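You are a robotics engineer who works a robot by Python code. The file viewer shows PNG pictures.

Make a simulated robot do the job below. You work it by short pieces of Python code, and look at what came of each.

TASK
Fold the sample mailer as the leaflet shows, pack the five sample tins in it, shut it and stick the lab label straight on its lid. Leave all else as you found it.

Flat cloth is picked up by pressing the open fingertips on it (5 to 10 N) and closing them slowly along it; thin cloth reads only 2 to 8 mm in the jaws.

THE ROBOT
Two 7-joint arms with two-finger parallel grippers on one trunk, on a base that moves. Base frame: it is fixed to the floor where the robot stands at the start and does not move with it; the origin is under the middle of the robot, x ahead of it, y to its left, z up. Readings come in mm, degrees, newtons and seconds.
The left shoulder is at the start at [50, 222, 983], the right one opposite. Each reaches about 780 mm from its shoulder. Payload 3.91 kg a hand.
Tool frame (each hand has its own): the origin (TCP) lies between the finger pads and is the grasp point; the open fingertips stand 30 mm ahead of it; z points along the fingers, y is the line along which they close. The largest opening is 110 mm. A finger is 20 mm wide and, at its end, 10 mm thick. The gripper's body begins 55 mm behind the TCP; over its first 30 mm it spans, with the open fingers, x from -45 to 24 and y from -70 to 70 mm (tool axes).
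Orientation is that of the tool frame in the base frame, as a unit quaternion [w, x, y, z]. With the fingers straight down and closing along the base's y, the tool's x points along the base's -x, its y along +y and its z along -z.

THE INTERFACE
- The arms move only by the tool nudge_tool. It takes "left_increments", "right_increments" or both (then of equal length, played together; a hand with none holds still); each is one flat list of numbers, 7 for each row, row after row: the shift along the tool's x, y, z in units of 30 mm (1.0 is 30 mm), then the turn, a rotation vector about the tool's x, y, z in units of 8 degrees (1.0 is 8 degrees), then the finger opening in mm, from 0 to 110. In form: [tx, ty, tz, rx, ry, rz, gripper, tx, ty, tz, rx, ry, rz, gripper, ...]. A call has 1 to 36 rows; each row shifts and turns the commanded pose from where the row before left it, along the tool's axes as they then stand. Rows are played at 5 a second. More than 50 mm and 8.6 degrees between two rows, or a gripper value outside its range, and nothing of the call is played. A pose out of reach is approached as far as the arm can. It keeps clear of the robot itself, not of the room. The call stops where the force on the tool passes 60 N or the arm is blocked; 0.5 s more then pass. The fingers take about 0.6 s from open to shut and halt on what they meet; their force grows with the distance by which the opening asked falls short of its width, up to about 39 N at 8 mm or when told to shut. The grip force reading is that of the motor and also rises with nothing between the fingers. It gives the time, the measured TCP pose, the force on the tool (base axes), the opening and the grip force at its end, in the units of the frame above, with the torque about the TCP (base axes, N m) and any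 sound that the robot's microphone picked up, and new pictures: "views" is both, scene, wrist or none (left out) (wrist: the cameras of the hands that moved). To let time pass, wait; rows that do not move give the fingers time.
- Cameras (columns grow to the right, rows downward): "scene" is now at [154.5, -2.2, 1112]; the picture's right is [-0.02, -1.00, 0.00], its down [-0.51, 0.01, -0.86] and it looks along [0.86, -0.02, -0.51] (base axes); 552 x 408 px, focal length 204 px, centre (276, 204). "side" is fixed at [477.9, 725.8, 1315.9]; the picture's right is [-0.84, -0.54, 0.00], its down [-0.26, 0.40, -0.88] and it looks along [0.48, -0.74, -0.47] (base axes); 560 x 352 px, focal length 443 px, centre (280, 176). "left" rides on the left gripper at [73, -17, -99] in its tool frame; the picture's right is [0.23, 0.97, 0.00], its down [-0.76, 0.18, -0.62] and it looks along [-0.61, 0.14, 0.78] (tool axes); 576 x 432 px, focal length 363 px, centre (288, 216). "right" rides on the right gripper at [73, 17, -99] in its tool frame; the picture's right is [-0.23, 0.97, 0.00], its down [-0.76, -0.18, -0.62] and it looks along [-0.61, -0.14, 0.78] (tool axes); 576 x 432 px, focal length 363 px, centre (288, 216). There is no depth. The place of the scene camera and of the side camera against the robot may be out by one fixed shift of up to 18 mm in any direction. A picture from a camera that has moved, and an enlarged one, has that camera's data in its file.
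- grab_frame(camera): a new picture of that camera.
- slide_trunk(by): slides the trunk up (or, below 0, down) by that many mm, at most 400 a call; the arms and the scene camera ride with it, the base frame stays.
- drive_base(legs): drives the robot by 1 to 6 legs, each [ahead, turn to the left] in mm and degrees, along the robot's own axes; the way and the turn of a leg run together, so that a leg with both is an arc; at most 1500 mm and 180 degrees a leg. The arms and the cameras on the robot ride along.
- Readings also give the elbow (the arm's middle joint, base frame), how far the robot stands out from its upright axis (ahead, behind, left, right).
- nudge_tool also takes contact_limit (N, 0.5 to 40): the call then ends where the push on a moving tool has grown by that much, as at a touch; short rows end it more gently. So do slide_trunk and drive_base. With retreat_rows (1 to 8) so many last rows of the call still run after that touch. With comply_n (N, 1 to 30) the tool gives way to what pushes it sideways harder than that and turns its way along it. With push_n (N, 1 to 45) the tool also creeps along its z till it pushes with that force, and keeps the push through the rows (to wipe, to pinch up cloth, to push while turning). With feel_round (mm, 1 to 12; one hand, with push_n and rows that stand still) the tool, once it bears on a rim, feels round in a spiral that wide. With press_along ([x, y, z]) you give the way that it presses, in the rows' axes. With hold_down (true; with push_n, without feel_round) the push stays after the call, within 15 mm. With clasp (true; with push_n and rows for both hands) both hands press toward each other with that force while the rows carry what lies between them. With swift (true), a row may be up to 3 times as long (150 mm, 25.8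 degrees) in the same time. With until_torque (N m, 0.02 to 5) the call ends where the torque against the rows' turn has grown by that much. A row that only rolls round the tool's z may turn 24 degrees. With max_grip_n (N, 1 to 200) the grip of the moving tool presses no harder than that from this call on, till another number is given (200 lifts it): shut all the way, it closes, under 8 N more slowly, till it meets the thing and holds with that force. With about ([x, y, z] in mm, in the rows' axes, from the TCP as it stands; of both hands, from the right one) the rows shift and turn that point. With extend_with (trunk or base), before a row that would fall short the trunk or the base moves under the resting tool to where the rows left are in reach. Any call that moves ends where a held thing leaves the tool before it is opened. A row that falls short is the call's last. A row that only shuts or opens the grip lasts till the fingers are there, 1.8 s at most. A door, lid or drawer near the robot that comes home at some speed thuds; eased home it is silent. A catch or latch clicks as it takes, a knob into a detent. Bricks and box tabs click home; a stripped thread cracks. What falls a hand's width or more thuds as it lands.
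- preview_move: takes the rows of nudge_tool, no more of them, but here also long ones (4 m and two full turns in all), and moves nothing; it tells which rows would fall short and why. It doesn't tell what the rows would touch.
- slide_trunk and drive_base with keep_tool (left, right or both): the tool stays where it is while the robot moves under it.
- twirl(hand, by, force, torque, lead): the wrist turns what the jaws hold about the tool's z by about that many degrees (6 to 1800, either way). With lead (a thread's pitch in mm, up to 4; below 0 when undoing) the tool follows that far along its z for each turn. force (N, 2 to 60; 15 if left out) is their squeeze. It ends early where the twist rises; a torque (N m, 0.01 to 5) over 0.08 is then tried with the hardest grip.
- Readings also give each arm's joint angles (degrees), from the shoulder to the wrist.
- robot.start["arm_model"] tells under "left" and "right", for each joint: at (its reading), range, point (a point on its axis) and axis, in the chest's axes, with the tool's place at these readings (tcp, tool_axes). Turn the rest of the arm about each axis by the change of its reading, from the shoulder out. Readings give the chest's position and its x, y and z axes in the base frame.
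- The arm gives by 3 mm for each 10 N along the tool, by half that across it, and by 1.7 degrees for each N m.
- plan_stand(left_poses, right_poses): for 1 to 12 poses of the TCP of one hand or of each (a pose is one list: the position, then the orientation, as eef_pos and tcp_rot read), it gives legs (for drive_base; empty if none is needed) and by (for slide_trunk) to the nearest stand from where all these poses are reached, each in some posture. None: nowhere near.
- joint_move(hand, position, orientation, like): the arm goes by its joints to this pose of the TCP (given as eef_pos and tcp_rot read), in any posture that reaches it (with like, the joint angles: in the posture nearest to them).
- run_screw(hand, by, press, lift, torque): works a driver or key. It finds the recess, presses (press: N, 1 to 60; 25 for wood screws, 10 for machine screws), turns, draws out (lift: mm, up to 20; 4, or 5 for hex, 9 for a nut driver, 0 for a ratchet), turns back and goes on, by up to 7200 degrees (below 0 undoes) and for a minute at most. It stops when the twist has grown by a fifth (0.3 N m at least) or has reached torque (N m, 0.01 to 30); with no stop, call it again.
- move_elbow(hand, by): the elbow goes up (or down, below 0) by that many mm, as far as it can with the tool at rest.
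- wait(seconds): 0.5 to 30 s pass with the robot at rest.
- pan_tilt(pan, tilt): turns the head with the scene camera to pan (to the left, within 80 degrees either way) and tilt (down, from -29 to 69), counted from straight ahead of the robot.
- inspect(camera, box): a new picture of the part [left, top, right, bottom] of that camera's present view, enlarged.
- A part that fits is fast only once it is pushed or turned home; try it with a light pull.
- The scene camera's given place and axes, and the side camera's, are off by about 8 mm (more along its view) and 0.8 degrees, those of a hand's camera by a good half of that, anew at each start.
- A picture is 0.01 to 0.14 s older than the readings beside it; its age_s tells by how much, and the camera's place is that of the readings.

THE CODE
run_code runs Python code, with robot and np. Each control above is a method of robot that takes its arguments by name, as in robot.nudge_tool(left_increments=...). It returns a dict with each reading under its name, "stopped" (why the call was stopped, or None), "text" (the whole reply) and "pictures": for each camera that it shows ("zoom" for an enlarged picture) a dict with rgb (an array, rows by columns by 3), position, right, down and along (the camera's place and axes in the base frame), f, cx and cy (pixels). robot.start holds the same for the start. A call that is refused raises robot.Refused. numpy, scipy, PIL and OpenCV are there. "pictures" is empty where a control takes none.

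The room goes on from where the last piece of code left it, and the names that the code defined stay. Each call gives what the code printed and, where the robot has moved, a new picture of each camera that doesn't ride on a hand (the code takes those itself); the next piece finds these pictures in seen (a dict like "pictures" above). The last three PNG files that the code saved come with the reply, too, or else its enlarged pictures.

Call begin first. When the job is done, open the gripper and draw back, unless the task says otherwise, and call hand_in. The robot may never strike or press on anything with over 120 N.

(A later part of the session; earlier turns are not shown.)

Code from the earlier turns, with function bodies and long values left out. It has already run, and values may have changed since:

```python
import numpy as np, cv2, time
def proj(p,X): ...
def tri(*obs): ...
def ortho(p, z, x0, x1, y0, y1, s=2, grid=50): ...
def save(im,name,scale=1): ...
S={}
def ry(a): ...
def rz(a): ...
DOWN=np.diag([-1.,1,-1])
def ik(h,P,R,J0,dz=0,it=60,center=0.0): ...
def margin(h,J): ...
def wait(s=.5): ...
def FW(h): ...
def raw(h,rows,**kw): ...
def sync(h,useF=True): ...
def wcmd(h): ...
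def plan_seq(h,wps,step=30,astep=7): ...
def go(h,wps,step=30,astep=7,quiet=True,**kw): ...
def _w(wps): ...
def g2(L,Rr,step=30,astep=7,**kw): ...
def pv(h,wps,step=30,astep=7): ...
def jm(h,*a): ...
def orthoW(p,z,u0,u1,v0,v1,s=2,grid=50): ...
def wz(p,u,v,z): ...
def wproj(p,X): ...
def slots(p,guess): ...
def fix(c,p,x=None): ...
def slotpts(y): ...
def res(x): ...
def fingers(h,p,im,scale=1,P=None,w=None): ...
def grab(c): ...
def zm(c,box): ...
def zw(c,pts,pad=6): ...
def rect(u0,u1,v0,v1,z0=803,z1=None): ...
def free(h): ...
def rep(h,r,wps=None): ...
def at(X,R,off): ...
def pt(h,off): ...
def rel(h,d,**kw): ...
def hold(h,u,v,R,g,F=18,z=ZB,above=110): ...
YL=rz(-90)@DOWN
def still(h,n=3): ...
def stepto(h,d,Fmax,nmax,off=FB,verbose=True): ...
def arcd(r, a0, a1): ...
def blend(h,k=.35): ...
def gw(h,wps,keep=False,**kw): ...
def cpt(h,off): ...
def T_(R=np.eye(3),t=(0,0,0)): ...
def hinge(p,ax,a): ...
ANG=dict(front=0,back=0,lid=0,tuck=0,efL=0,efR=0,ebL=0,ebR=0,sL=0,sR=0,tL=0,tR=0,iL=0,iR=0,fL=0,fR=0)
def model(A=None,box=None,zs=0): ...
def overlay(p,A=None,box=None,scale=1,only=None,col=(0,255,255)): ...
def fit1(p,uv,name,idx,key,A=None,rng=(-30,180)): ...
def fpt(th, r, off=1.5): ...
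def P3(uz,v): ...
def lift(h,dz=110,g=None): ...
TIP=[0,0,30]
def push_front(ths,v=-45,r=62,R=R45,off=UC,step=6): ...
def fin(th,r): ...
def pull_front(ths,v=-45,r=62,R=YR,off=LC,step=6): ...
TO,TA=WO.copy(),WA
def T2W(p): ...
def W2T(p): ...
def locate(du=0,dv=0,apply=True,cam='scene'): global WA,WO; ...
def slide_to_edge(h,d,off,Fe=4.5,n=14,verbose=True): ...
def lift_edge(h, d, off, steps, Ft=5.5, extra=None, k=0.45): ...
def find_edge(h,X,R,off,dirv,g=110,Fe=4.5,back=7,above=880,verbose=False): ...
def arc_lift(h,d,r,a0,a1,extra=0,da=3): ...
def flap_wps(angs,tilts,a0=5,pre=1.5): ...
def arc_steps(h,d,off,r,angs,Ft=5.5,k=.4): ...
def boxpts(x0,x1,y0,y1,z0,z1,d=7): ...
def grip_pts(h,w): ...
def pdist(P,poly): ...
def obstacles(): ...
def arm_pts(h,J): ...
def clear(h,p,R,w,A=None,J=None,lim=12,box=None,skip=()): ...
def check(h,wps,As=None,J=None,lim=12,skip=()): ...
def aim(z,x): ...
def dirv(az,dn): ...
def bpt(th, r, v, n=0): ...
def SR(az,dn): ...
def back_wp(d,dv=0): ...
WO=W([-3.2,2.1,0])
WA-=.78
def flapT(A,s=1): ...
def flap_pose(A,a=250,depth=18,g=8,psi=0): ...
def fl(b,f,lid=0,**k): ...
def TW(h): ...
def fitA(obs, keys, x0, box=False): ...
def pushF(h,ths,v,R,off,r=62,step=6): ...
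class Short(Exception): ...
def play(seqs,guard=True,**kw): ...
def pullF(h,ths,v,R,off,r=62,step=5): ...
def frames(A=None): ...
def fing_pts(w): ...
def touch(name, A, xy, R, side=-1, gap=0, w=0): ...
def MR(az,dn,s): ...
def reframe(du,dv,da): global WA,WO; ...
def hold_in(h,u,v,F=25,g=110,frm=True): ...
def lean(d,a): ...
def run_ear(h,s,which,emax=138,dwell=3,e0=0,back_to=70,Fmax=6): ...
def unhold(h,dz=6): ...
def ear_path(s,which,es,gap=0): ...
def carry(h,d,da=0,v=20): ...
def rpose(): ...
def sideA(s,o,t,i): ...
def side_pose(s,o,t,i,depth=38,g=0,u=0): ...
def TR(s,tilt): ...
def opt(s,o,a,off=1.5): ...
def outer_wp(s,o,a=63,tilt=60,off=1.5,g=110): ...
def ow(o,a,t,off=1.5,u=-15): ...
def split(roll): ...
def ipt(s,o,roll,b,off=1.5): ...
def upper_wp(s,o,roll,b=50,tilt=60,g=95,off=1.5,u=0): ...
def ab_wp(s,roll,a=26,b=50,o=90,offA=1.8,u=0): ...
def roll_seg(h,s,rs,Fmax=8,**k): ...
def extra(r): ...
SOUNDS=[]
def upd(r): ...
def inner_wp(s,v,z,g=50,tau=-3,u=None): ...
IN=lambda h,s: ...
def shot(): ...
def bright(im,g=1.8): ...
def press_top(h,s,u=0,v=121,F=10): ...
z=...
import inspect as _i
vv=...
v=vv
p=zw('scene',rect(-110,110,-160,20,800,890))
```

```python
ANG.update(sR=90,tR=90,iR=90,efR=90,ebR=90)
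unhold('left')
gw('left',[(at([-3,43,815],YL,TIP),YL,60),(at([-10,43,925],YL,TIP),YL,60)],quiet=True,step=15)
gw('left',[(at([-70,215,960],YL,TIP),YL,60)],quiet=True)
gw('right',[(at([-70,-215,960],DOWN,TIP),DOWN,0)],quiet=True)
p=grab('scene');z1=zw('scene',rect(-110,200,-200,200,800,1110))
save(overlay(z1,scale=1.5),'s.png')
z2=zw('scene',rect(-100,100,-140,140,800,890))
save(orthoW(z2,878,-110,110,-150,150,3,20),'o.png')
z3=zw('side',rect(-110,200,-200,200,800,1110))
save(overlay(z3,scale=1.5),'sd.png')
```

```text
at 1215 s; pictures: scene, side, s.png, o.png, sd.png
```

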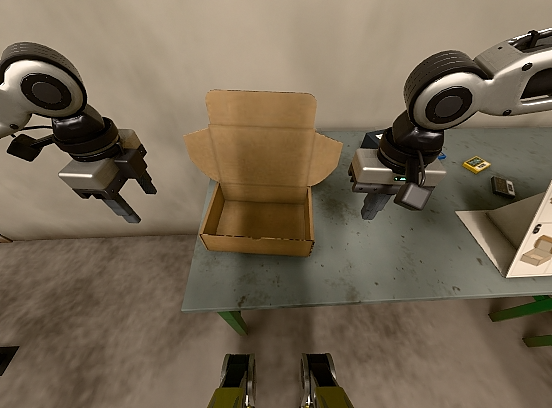

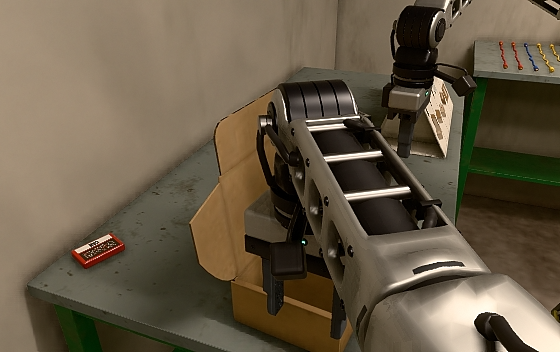

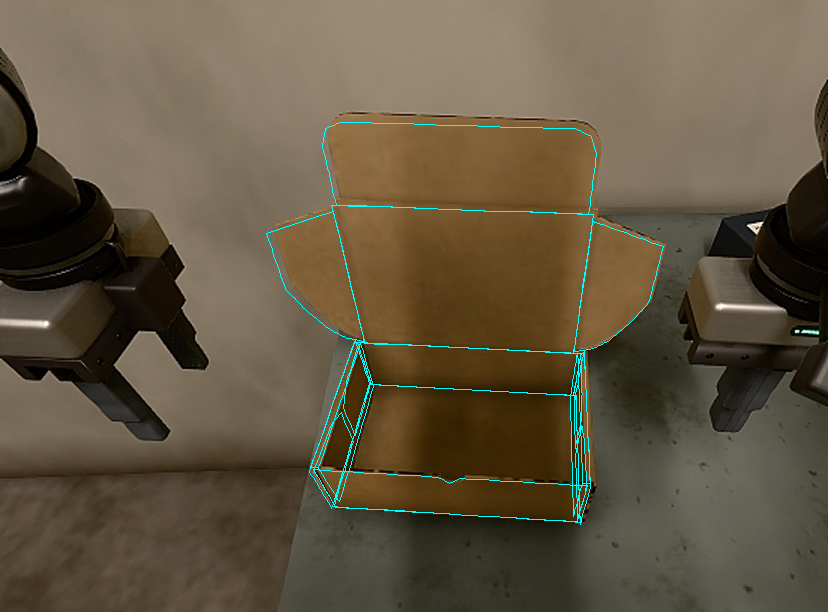

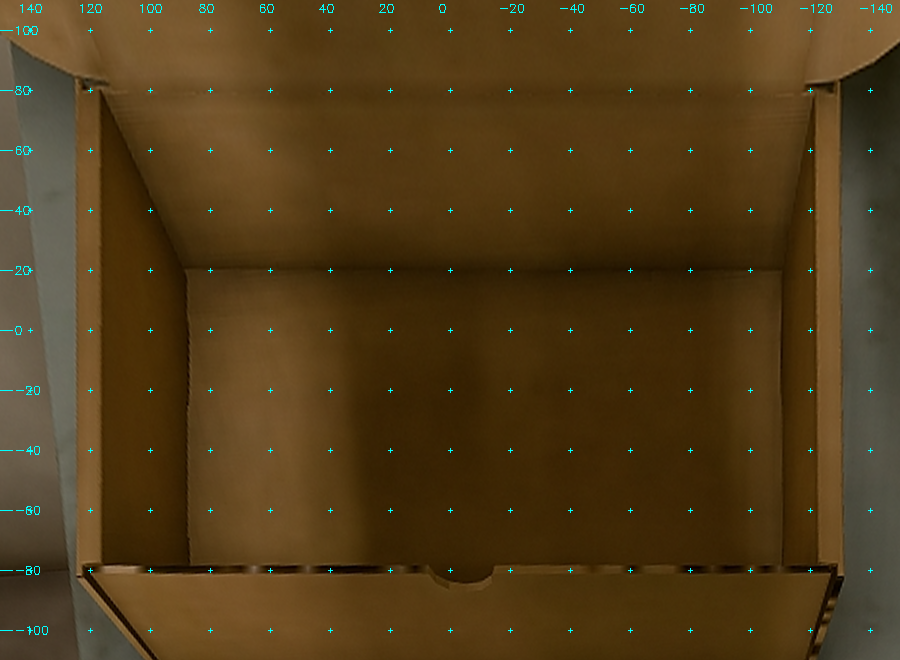

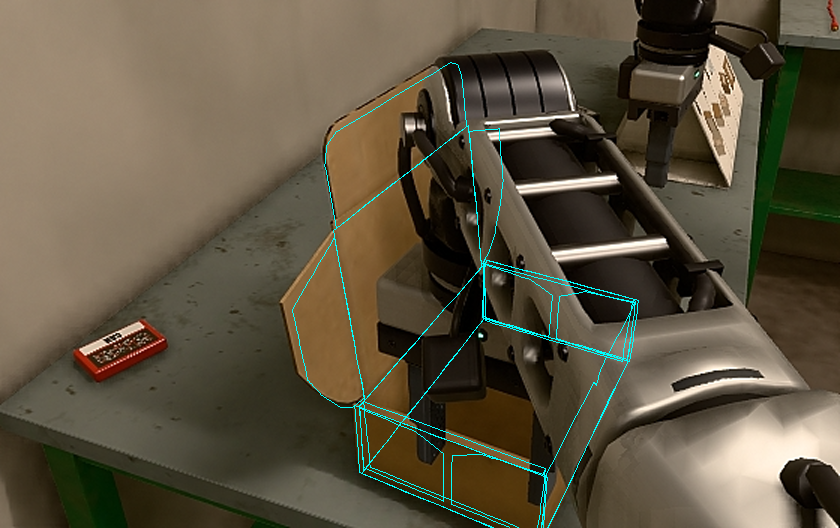

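```python
reframe(0,-3,0)
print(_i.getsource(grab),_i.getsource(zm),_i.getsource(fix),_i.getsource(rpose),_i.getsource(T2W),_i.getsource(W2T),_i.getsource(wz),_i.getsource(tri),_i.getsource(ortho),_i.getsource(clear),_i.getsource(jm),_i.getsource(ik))
print(rpose(),S['stands out'],S['chest position'],S['trunk travel left (down, up)'],WO,WA,TO,TA)
gw('right',[(at([-160,-215,900],DOWN,TIP),DOWN,0)],quiet=True)
upd(robot.pan_tilt(pan=-40,tilt=35))
p=grab('scene');save(p['rgb'],'s.png',2)
```

```text
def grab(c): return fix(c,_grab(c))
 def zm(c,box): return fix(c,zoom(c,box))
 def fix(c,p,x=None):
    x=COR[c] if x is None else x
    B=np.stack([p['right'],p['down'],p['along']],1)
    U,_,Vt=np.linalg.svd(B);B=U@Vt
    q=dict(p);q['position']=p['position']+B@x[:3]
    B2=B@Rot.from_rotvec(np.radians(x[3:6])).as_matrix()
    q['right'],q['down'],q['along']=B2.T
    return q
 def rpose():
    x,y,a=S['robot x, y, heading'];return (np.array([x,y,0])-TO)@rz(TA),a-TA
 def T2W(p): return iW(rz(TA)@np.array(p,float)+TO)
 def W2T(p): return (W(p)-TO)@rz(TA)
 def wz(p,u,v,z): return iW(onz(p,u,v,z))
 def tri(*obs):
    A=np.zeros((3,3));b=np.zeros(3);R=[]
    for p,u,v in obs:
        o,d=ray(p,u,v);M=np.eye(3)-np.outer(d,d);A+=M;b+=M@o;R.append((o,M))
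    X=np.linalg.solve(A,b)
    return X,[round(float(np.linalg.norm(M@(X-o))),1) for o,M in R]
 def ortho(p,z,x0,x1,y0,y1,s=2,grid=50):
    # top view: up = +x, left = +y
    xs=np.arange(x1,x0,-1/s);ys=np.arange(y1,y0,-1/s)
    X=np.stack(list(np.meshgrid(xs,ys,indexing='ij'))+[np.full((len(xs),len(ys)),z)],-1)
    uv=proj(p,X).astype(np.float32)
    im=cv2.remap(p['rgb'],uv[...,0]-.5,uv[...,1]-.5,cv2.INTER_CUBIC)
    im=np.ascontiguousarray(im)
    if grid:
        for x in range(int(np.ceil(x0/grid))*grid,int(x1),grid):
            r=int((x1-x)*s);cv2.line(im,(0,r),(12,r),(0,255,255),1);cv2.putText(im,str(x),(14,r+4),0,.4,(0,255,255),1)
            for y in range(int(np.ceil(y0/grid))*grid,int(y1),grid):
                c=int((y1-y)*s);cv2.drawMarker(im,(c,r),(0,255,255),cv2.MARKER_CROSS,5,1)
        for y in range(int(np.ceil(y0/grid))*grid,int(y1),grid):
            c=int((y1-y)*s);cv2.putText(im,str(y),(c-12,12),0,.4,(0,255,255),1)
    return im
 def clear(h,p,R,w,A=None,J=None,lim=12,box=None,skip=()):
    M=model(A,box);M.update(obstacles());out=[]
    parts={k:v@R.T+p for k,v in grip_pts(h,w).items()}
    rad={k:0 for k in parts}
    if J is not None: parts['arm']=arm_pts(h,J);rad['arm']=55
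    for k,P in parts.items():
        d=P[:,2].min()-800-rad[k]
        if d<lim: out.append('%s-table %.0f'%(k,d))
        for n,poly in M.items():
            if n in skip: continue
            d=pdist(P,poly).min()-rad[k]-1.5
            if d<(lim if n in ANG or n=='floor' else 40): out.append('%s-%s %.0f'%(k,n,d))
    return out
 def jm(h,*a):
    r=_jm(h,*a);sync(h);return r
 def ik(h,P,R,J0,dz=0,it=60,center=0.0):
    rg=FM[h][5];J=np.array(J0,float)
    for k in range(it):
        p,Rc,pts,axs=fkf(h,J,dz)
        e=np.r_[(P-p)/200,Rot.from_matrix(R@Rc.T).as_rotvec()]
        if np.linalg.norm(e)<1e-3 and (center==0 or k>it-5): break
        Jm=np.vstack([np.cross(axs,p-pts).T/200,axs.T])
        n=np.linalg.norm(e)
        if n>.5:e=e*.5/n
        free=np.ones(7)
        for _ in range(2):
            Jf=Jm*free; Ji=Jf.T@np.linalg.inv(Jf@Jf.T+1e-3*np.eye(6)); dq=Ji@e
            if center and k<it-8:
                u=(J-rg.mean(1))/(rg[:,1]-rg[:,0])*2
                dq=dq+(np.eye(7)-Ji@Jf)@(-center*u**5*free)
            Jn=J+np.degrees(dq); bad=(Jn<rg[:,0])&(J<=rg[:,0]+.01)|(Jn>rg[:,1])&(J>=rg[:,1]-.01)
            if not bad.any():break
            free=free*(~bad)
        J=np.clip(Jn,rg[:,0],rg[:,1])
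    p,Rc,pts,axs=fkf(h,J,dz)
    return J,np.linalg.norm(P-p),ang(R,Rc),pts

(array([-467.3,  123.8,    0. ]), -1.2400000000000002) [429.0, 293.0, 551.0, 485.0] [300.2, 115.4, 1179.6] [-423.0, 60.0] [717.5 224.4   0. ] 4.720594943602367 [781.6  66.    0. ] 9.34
at 1218 s; pictures: scene, side, s.png
```

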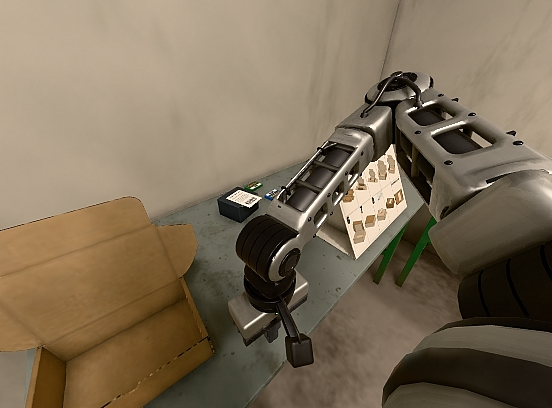

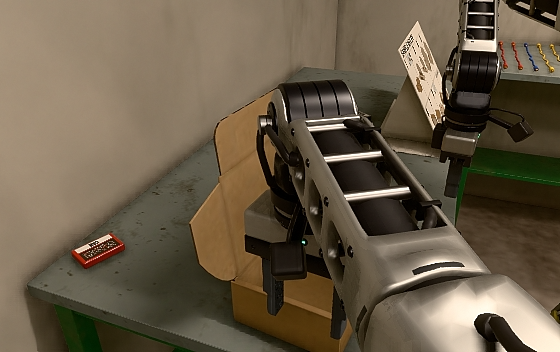

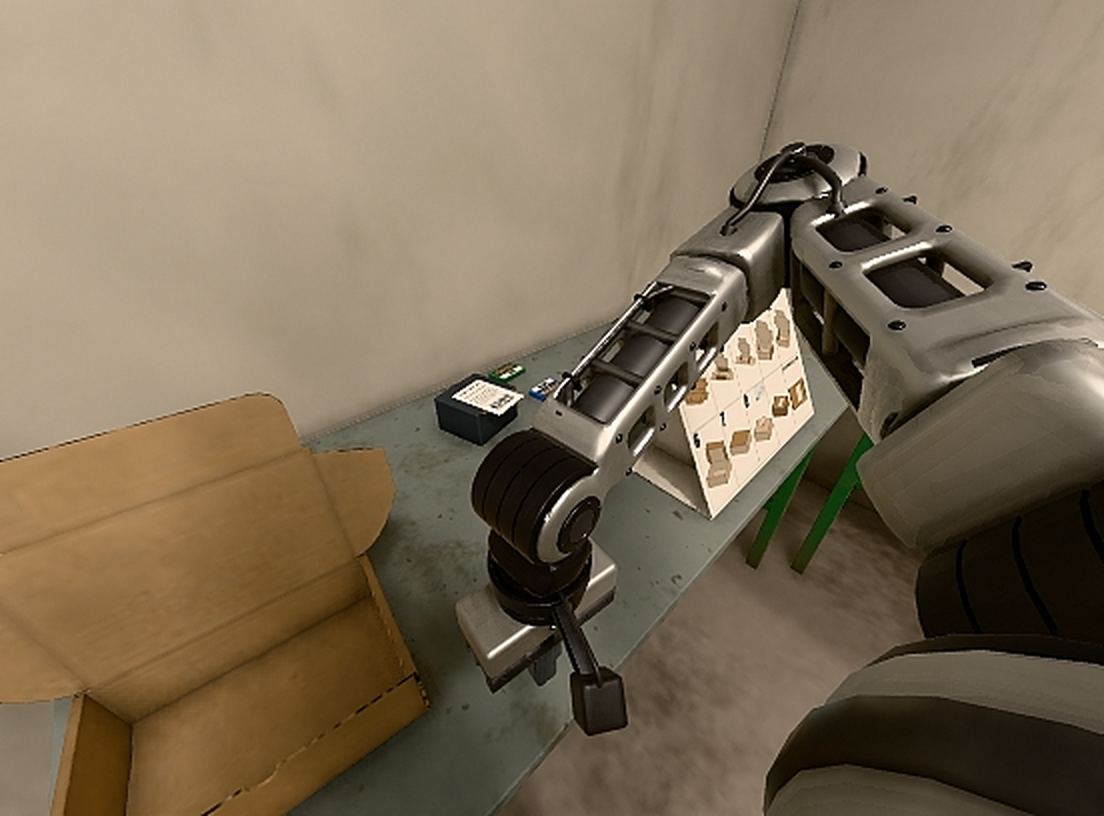

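```python
R1=rz(-40)@ry(-15)@DOWN
print(R1)
wps=[(np.array([-140,-215,1000.]),DOWN,40),(np.array([-60,-240,1030.]),rz(-20)@ry(-8)@DOWN,60),(np.array([10,-280,1050.]),R1,80)]
check('right',wps)
```

```text
[[-0.7  0.6  0.2]
 [ 0.6  0.8 -0.2]
 [-0.3  0.  -1. ]]
0 [-140. -215. 1000.] J [ 104   52 -101  141   95  -83   92]  []
1 [ -60. -240. 1030.] J [105  54 -98 130  92 -89  99]  []
2 [  10. -280. 1050.] J [ 108   53 -100  117   87  -93  107]  []
at 1218 s; pictures: none, as the robot has not moved
```

```python
gw('right',wps)
def orthoT(p,z,u0,u1,v0,v1,s=2,grid=50):
    q=dict(p);M=rz(-TA);q['position']=M@(p['position']-TO)
    for k in('right','down','along'): q[k]=M@p[k]
    return ortho(q,z,u0,u1,v0,v1,s,grid)
def B2T(p): return (np.array(p)-TO)@rz(TA)
def T2B(p): return rz(TA)@np.array(p,float)+TO
pr=grab('right');save(pr['rgb'],'r.png',2)
ps=grab('scene');save(ps['rgb'],'s.png',2)
save(orthoT(pr,818,50,450,-680,-130,2),'o.png')
```

```text
t=1220 right p=[   9.2 -278.5 1052. ] F=[ 1.5 -0.4 -1. ] w=79.8 J=[ 125   48 -121  117   94  -81  107] ERR [-0.8  1.5  2. ]
at 1220 s; pictures: scene, side, r.png, s.png, o.png
```

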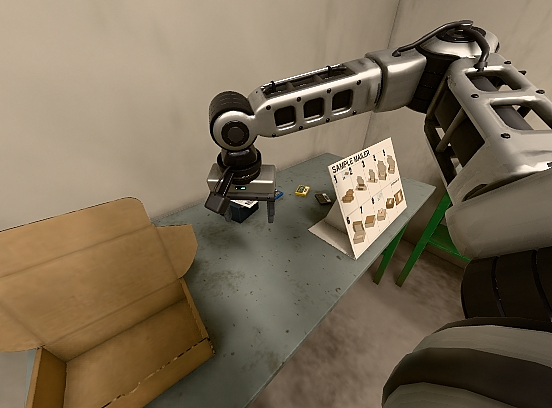

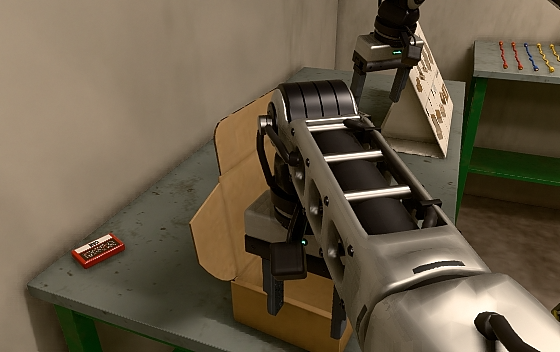

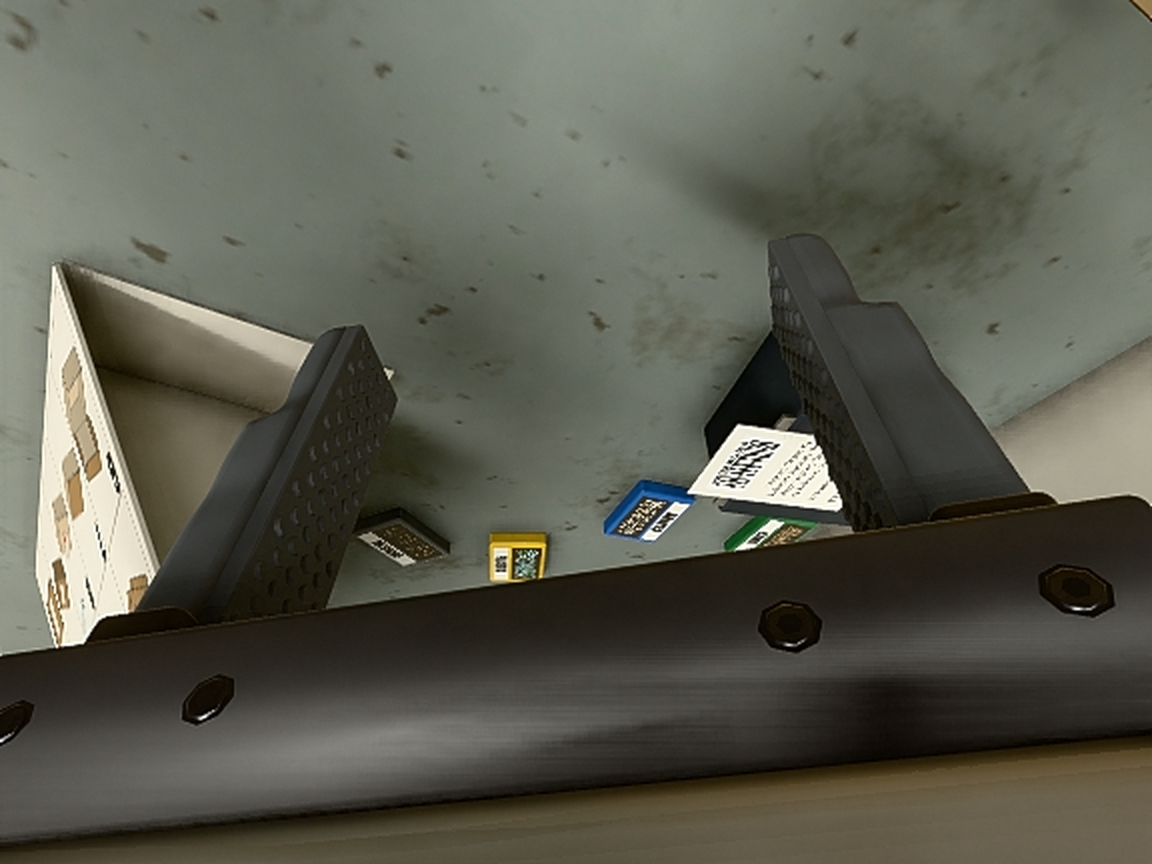

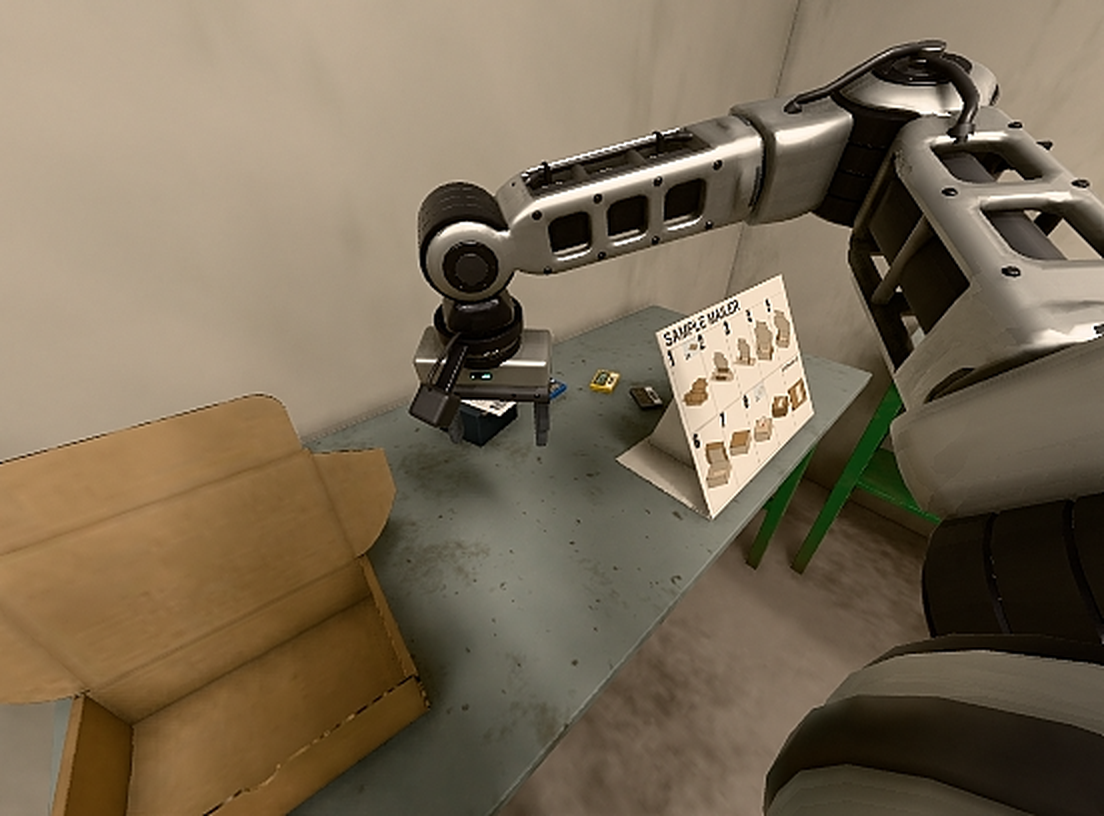

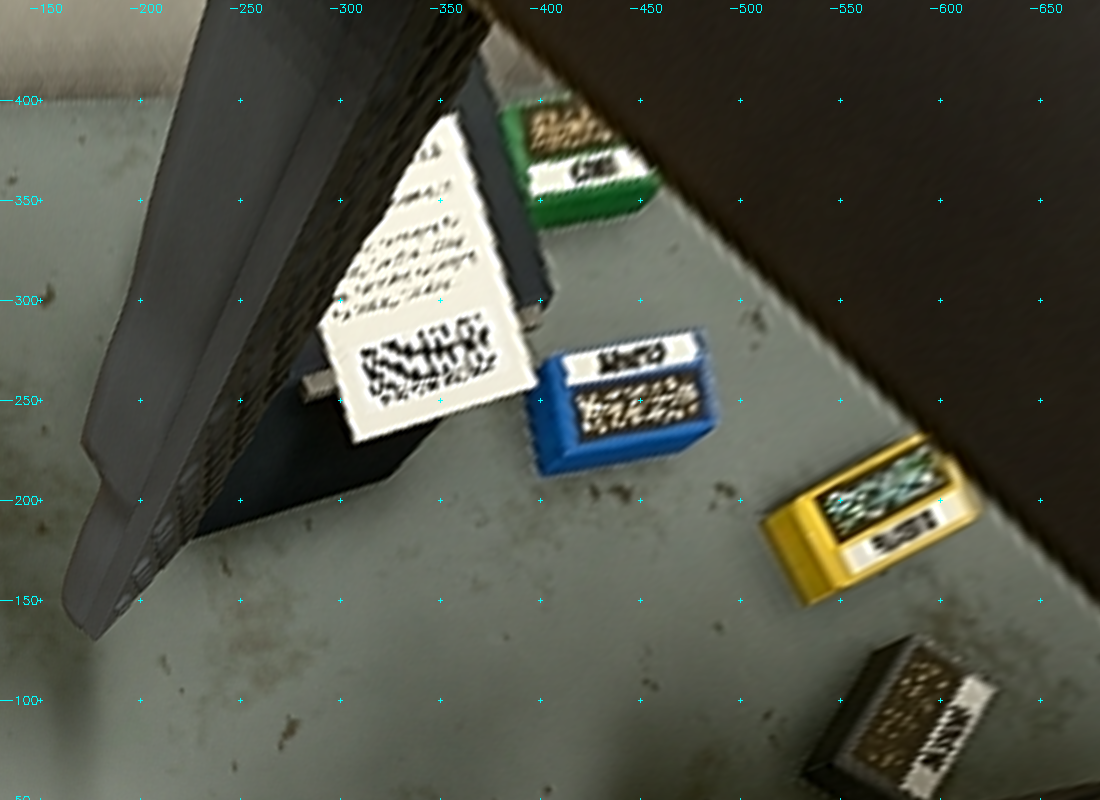

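```python
R1=rz(-45)@ry(-35)@DOWN
wps=[(np.array([90,-370,1100.]),R1,110)]
check('right',wps)
gw('right',wps)
pr=grab('right');save(pr['rgb'],'r.png',2)
save(orthoT(pr,818,0,450,-700,-130,2),'o.png')
ps=grab('scene')
save(orthoT(ps,800,-350,500,-1300,0,.8,100),'o2.png')
```

```text
0 [  90. -370. 1100.] J [ 113   55 -104  107   69  -96   97]  []
t=1222 right p=[  88.5 -369.1 1101.1] F=[-0.2  0.   0.7] w=110.1 J=[ 128   51 -124  107   76  -86  100] ERR [-1.5  0.9  1.1]
at 1222 s; pictures: scene, side, r.png, o.png, o2.png
```

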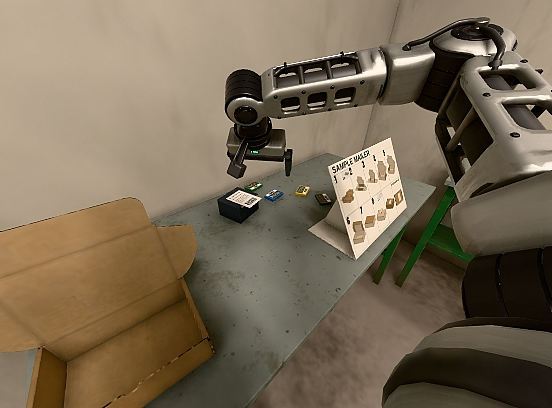

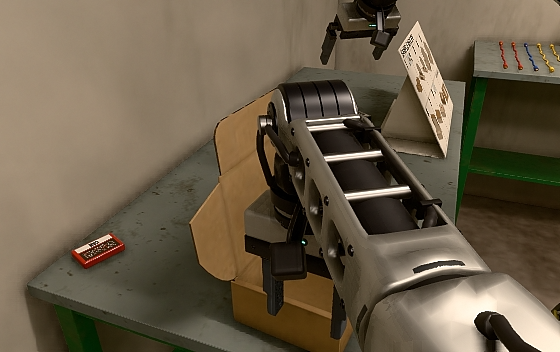

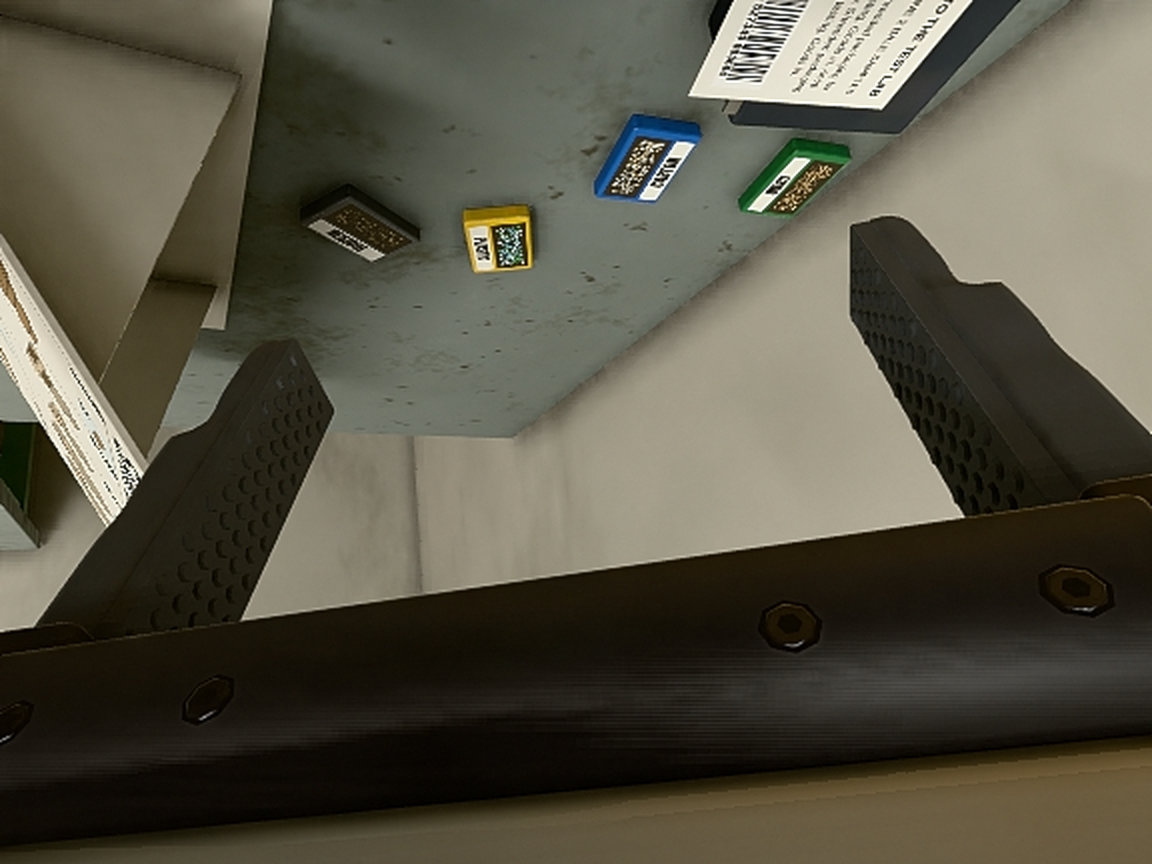

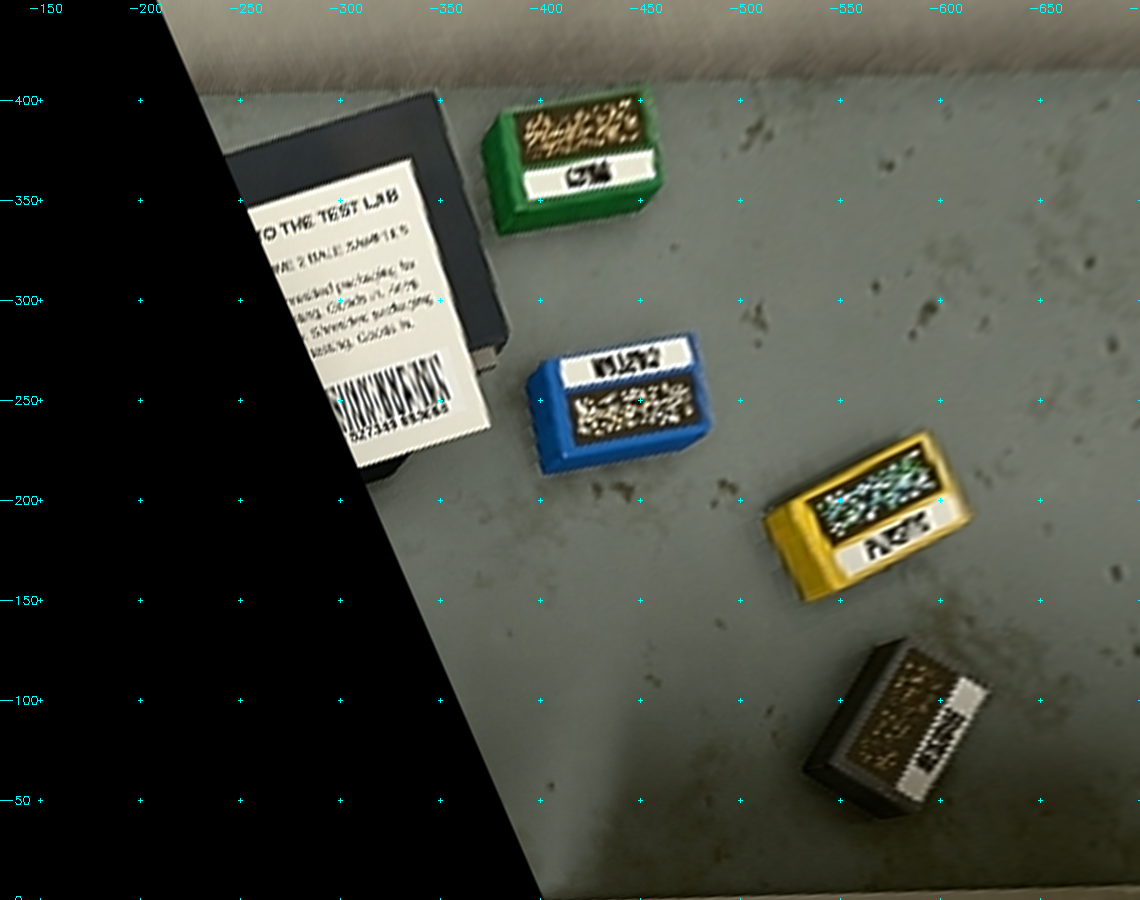

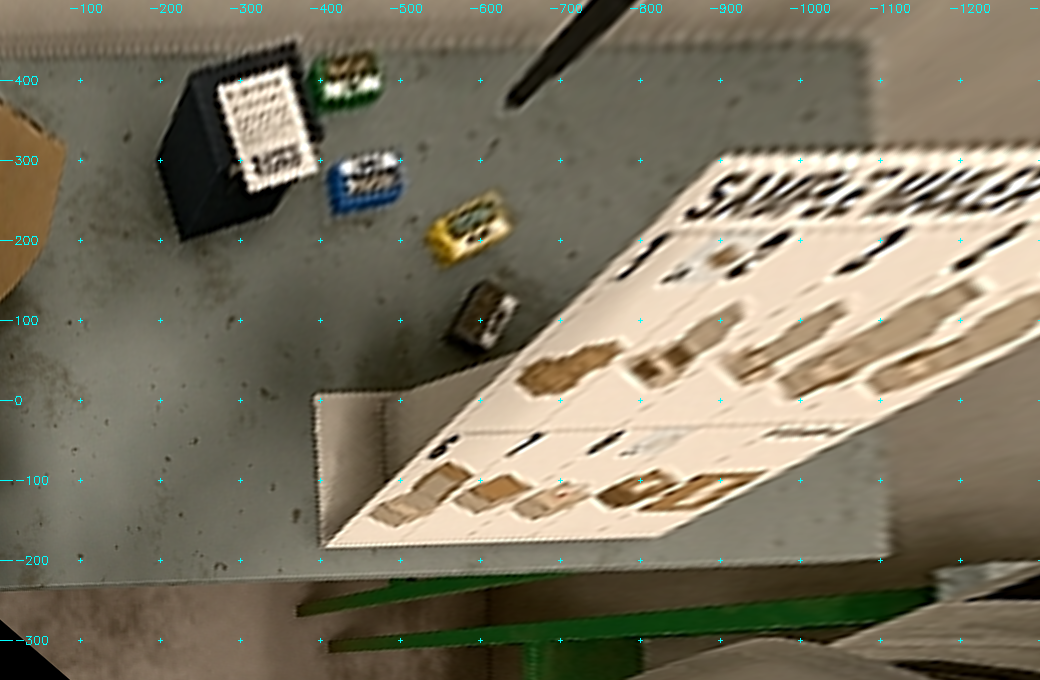

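```python
TIN={'green':(376,-423,-81),'blue':(256,-444,-81),'yellow':(196,-571,-62),'black':(88,-591,-31)}
R2=rz(-115)@DOWN
wps=[(np.array([-150,330,990.]),YL,110),(np.array([-200,450,990.]),R2,110)]
check('left',wps)
gw('left',wps)
p=grab('left');save(p['rgb'],'l.png',2)
upd(robot.pan_tilt(pan=0,tilt=69))
p2=grab('scene');save(p2['rgb'],'s.png',2)
print(robot.start['text'][:1500])
```

```text
0 [-150.  330.  990.] J [ 64  95 -65 126  91 -87 -62]  []
1 [-200.  450.  990.] J [  56  112  -67  114   98  -77 -115]  []
t=1224 left p=[-201.4  452.1  991.8] F=[-0.9 -0.4  0.5] w=109.8 J=[  70  111  -76  113   95  -83 -116] ERR [-1.4  2.1  1.8]
t: 0.0
left_eef_pos: [360.4, 182.1, 1020.5]
left_tcp_rot: [0.0, 0.0, 1.0, 0.001]
left_ft_force: [0.7, -0.4, 1.2]
left_wrist_torque: [-0.02, -0.01, 0.02]
left_width: 109.8
left_grip_force: 0.1
left_joint angles: [113.4, 44.3, -73.9, 105.6, 117.2, -115.2, 69.9]
left_elbow: [257.5, 416.3, 1077.0]
right_eef_pos: [251.6, -380.2, 950.1]
right_tcp_rot: [0.001, 0.0, 1.0, 0.0]
right_ft_force: [-0.8, -0.1, -0.7]
right_wrist_torque: [-0.01, -0.03, 0.0]
right_width: 110.2
right_grip_force: 0.1
right_joint angles: [40.7, 111.1, -14.9, 126.2, -60.3, 101.6, -150.9]
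right_elbow: [-0.7, -500.1, 1072.6]
trunk travel left (down, up): [-225.0, 257.0]
robot x, y, heading: [-0.3, -0.7, 0.0]
stands out: [405.0, 293.0, 484.0, 573.0]
chest position: [-0.9, 0.3, 983.3]
chest axes: [[1.0, 0.0, 0.0], [0.0, 1.0, 0.0], [0.0, 0.0, 1.0]]
head pan, tilt: [-1.1, 31.0]
at 1226 s; pictures: scene, side, l.png, s.png
```

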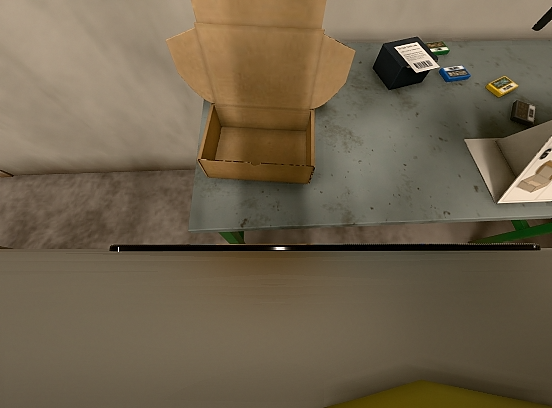

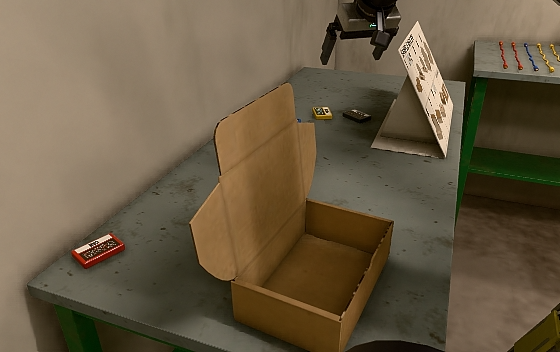

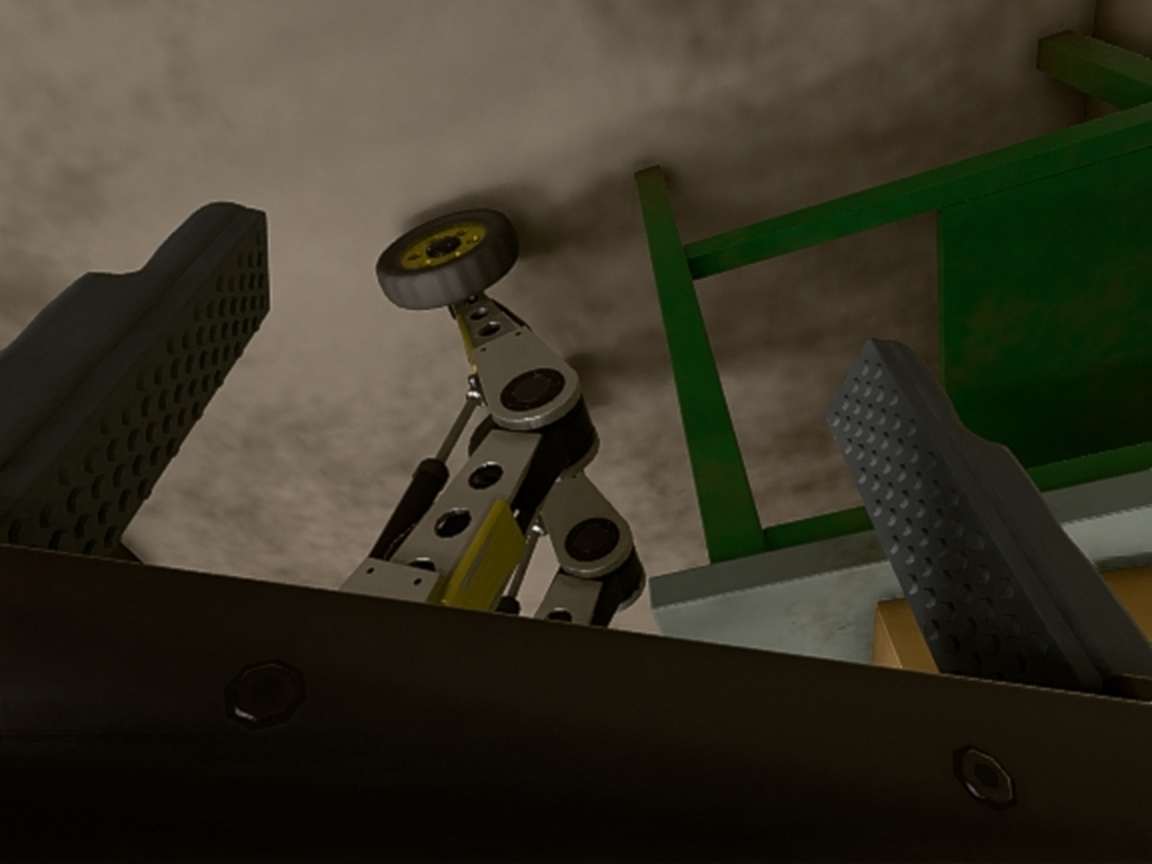

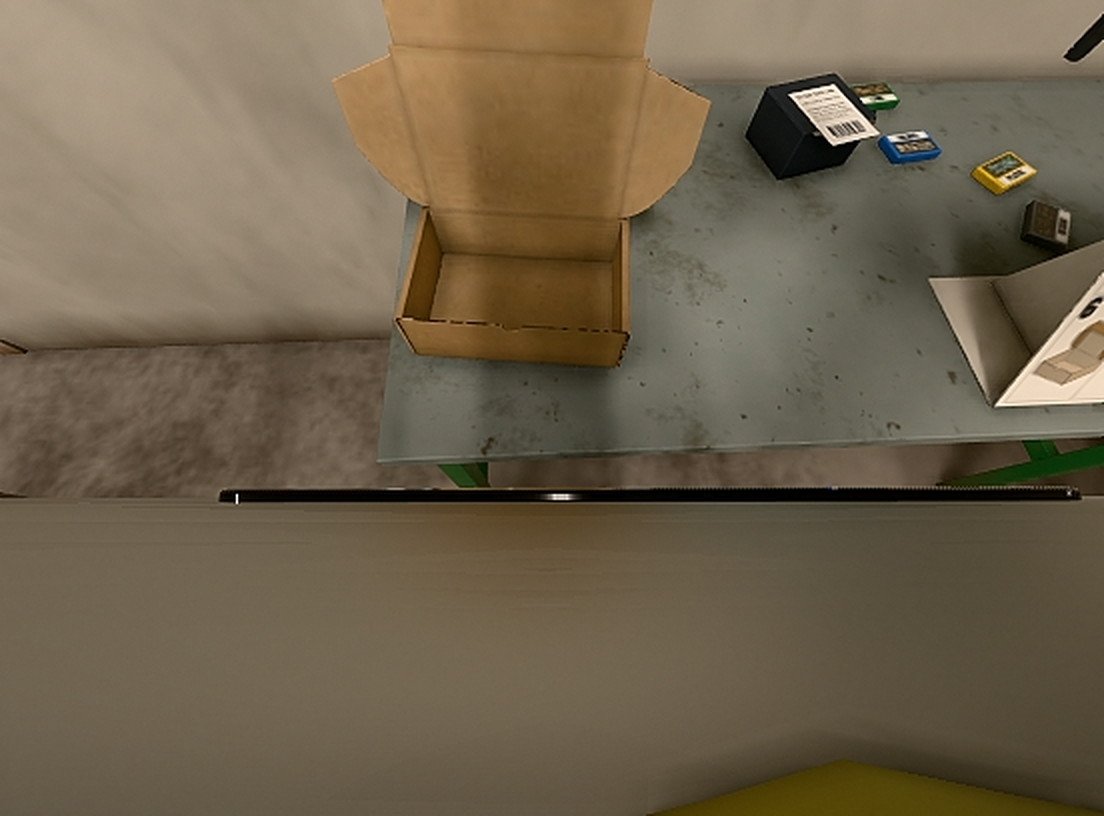

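```python
R2=rz(-112)@ry(-32)@DOWN
wps=[(np.array([-260,520,1000.]),R2,110)]
check('left',wps)
gw('left',wps)
pA=grab('left');save(pA['rgb'],'l.png',2)
R2=rz(-140)@ry(-32)@DOWN
wps=[(np.array([-130,450,1000.]),R2,110)]
check('left',wps)
gw('left',wps)
pB=grab('left');save(pB['rgb'],'l2.png',2)
```

```text
0 [-260.  520. 1000.] J [  56  104  -72   74  120 -105 -145]  []
t=1227 left p=[-261.1  520.9 1000.6] F=[0.4 0.3 0.1] w=109.8 J=[  67  103  -78   74  117 -107 -144]
0 [-130.  450. 1000.] J [  86   79  -89   73  107 -114 -147]  []
t=1229 left p=[-127.7  451.7  999.3] F=[ 0.6 -0.1 -0.4] w=109.8 J=[  78   78  -80   72  105 -115 -147] ERR [ 2.3  1.7 -0.7]
at 1229 s; pictures: scene, side, l.png, l2.png
```

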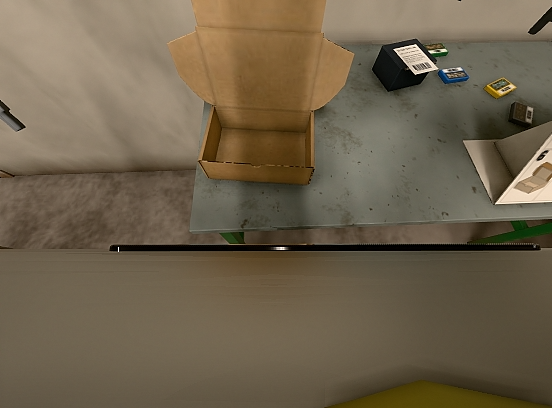

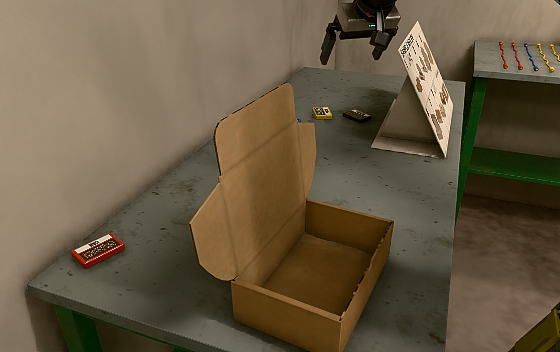

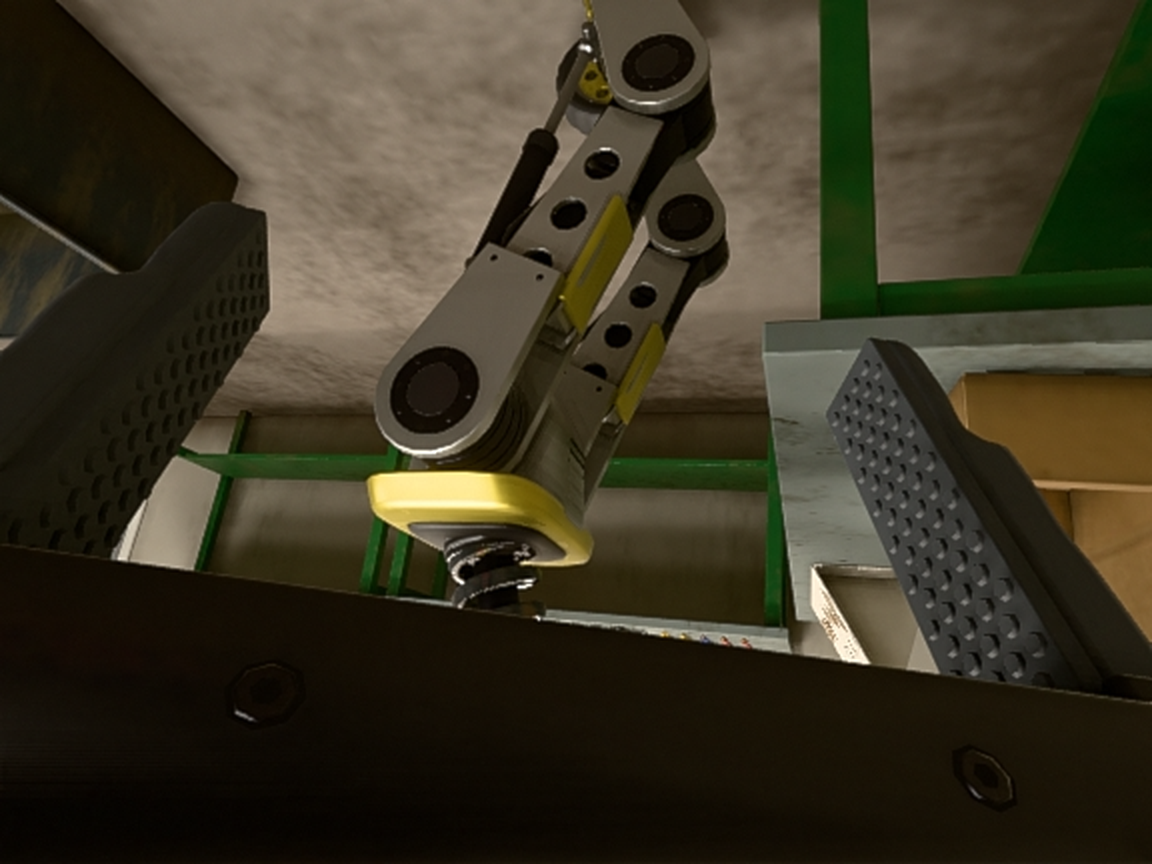

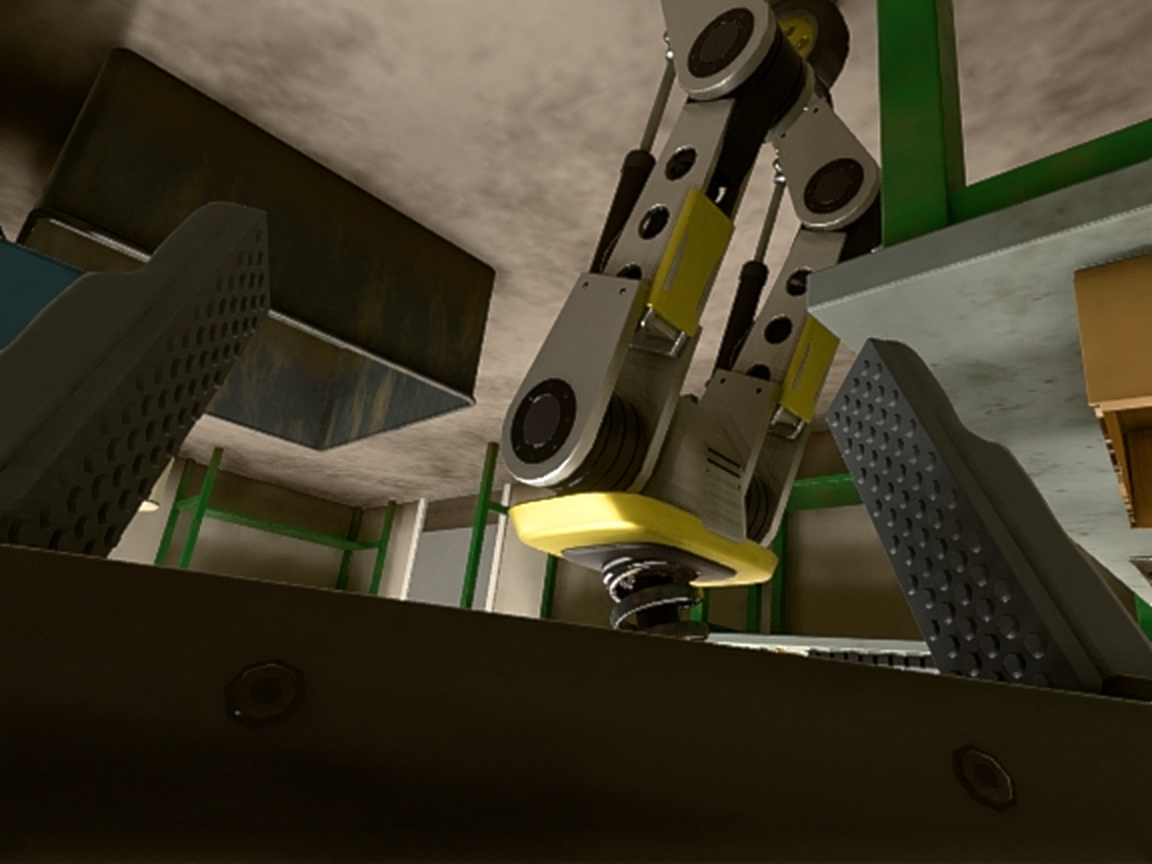

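```python
def B2R(X):
    x,y,a=S['robot x, y, heading'];return (np.array(X)-[x,y,0])@rz(a)
for n,a,b in [('hipL',(434,389),(544,418)),('kneeL',(658,62),(722,42)),('kneeR_in',(686,216),(834,186)),('coverL_top_in',(582,335),(692,338)),('coverL_bot_out',(617,196),(696,188)),('plate outer front bolt',(540,277),(623,291)),('coverR_top_out',(630,423),(808,423)),('bin',(237,180),(494,270)),('tablecorner',(763,352),(808,305)),('plateL rear',(369,480),(511,510))]:
    X,e=tri((pA,a[0]/2,a[1]/2),(pB,b[0]/2,b[1]/2));print(n,np.round(B2R(X)),np.round(B2T(X)),e)
# project candidate outline
im=cv2.resize(pA['rgb'],None,fx=2,fy=2)
x,y,a=S['robot x, y, heading']
for zz in (700,750,800,850,900):
    for xx in (-100,-50,0,50,100,150,200):
        uv=proj(pA,(rz(a)@[xx,150,zz]+[x,y,0])[None])[0]*2
        cv2.drawMarker(im,tuple(np.round(uv).astype(int)),(0,255,255),cv2.MARKER_CROSS,7,1)
save(im[::-1,::-1].copy(),'l.png')
```

```text
hipL [-62. 160. 804.] [-526.  285.  804.] [0.5, 0.5]
kneeL [111. 167. 461.] [-353.  289.  461.] [0.5, 0.5]
kneeR_in [112. -71. 460.] [-357.   50.  460.] [1.5, 1.5]
coverL_top_in [ 43.  84. 712.] [-422.  207.  712.] [0.7, 0.7]
coverL_bot_out [ 80. 147. 599.] [-385.  269.  599.] [0.1, 0.1]
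plate outer front bolt [ 23. 166. 698.] [-441.  289.  698.] [0.7, 0.7]
coverR_top_out [  50. -143.  714.] [-420.  -21.  714.] [2.4, 2.4]
bin [-1017.  -450.   -20.] [-1494.  -304.   -20.] [3.3, 3.3]
tablecorner [217. 205. 793.] [-246.  324.  793.] [1.3, 1.3]
plateL rear [-128.  125.  878.] [-592.  252.  878.] [0.0, 0.0]
at 1229 s; pictures: l.png
```

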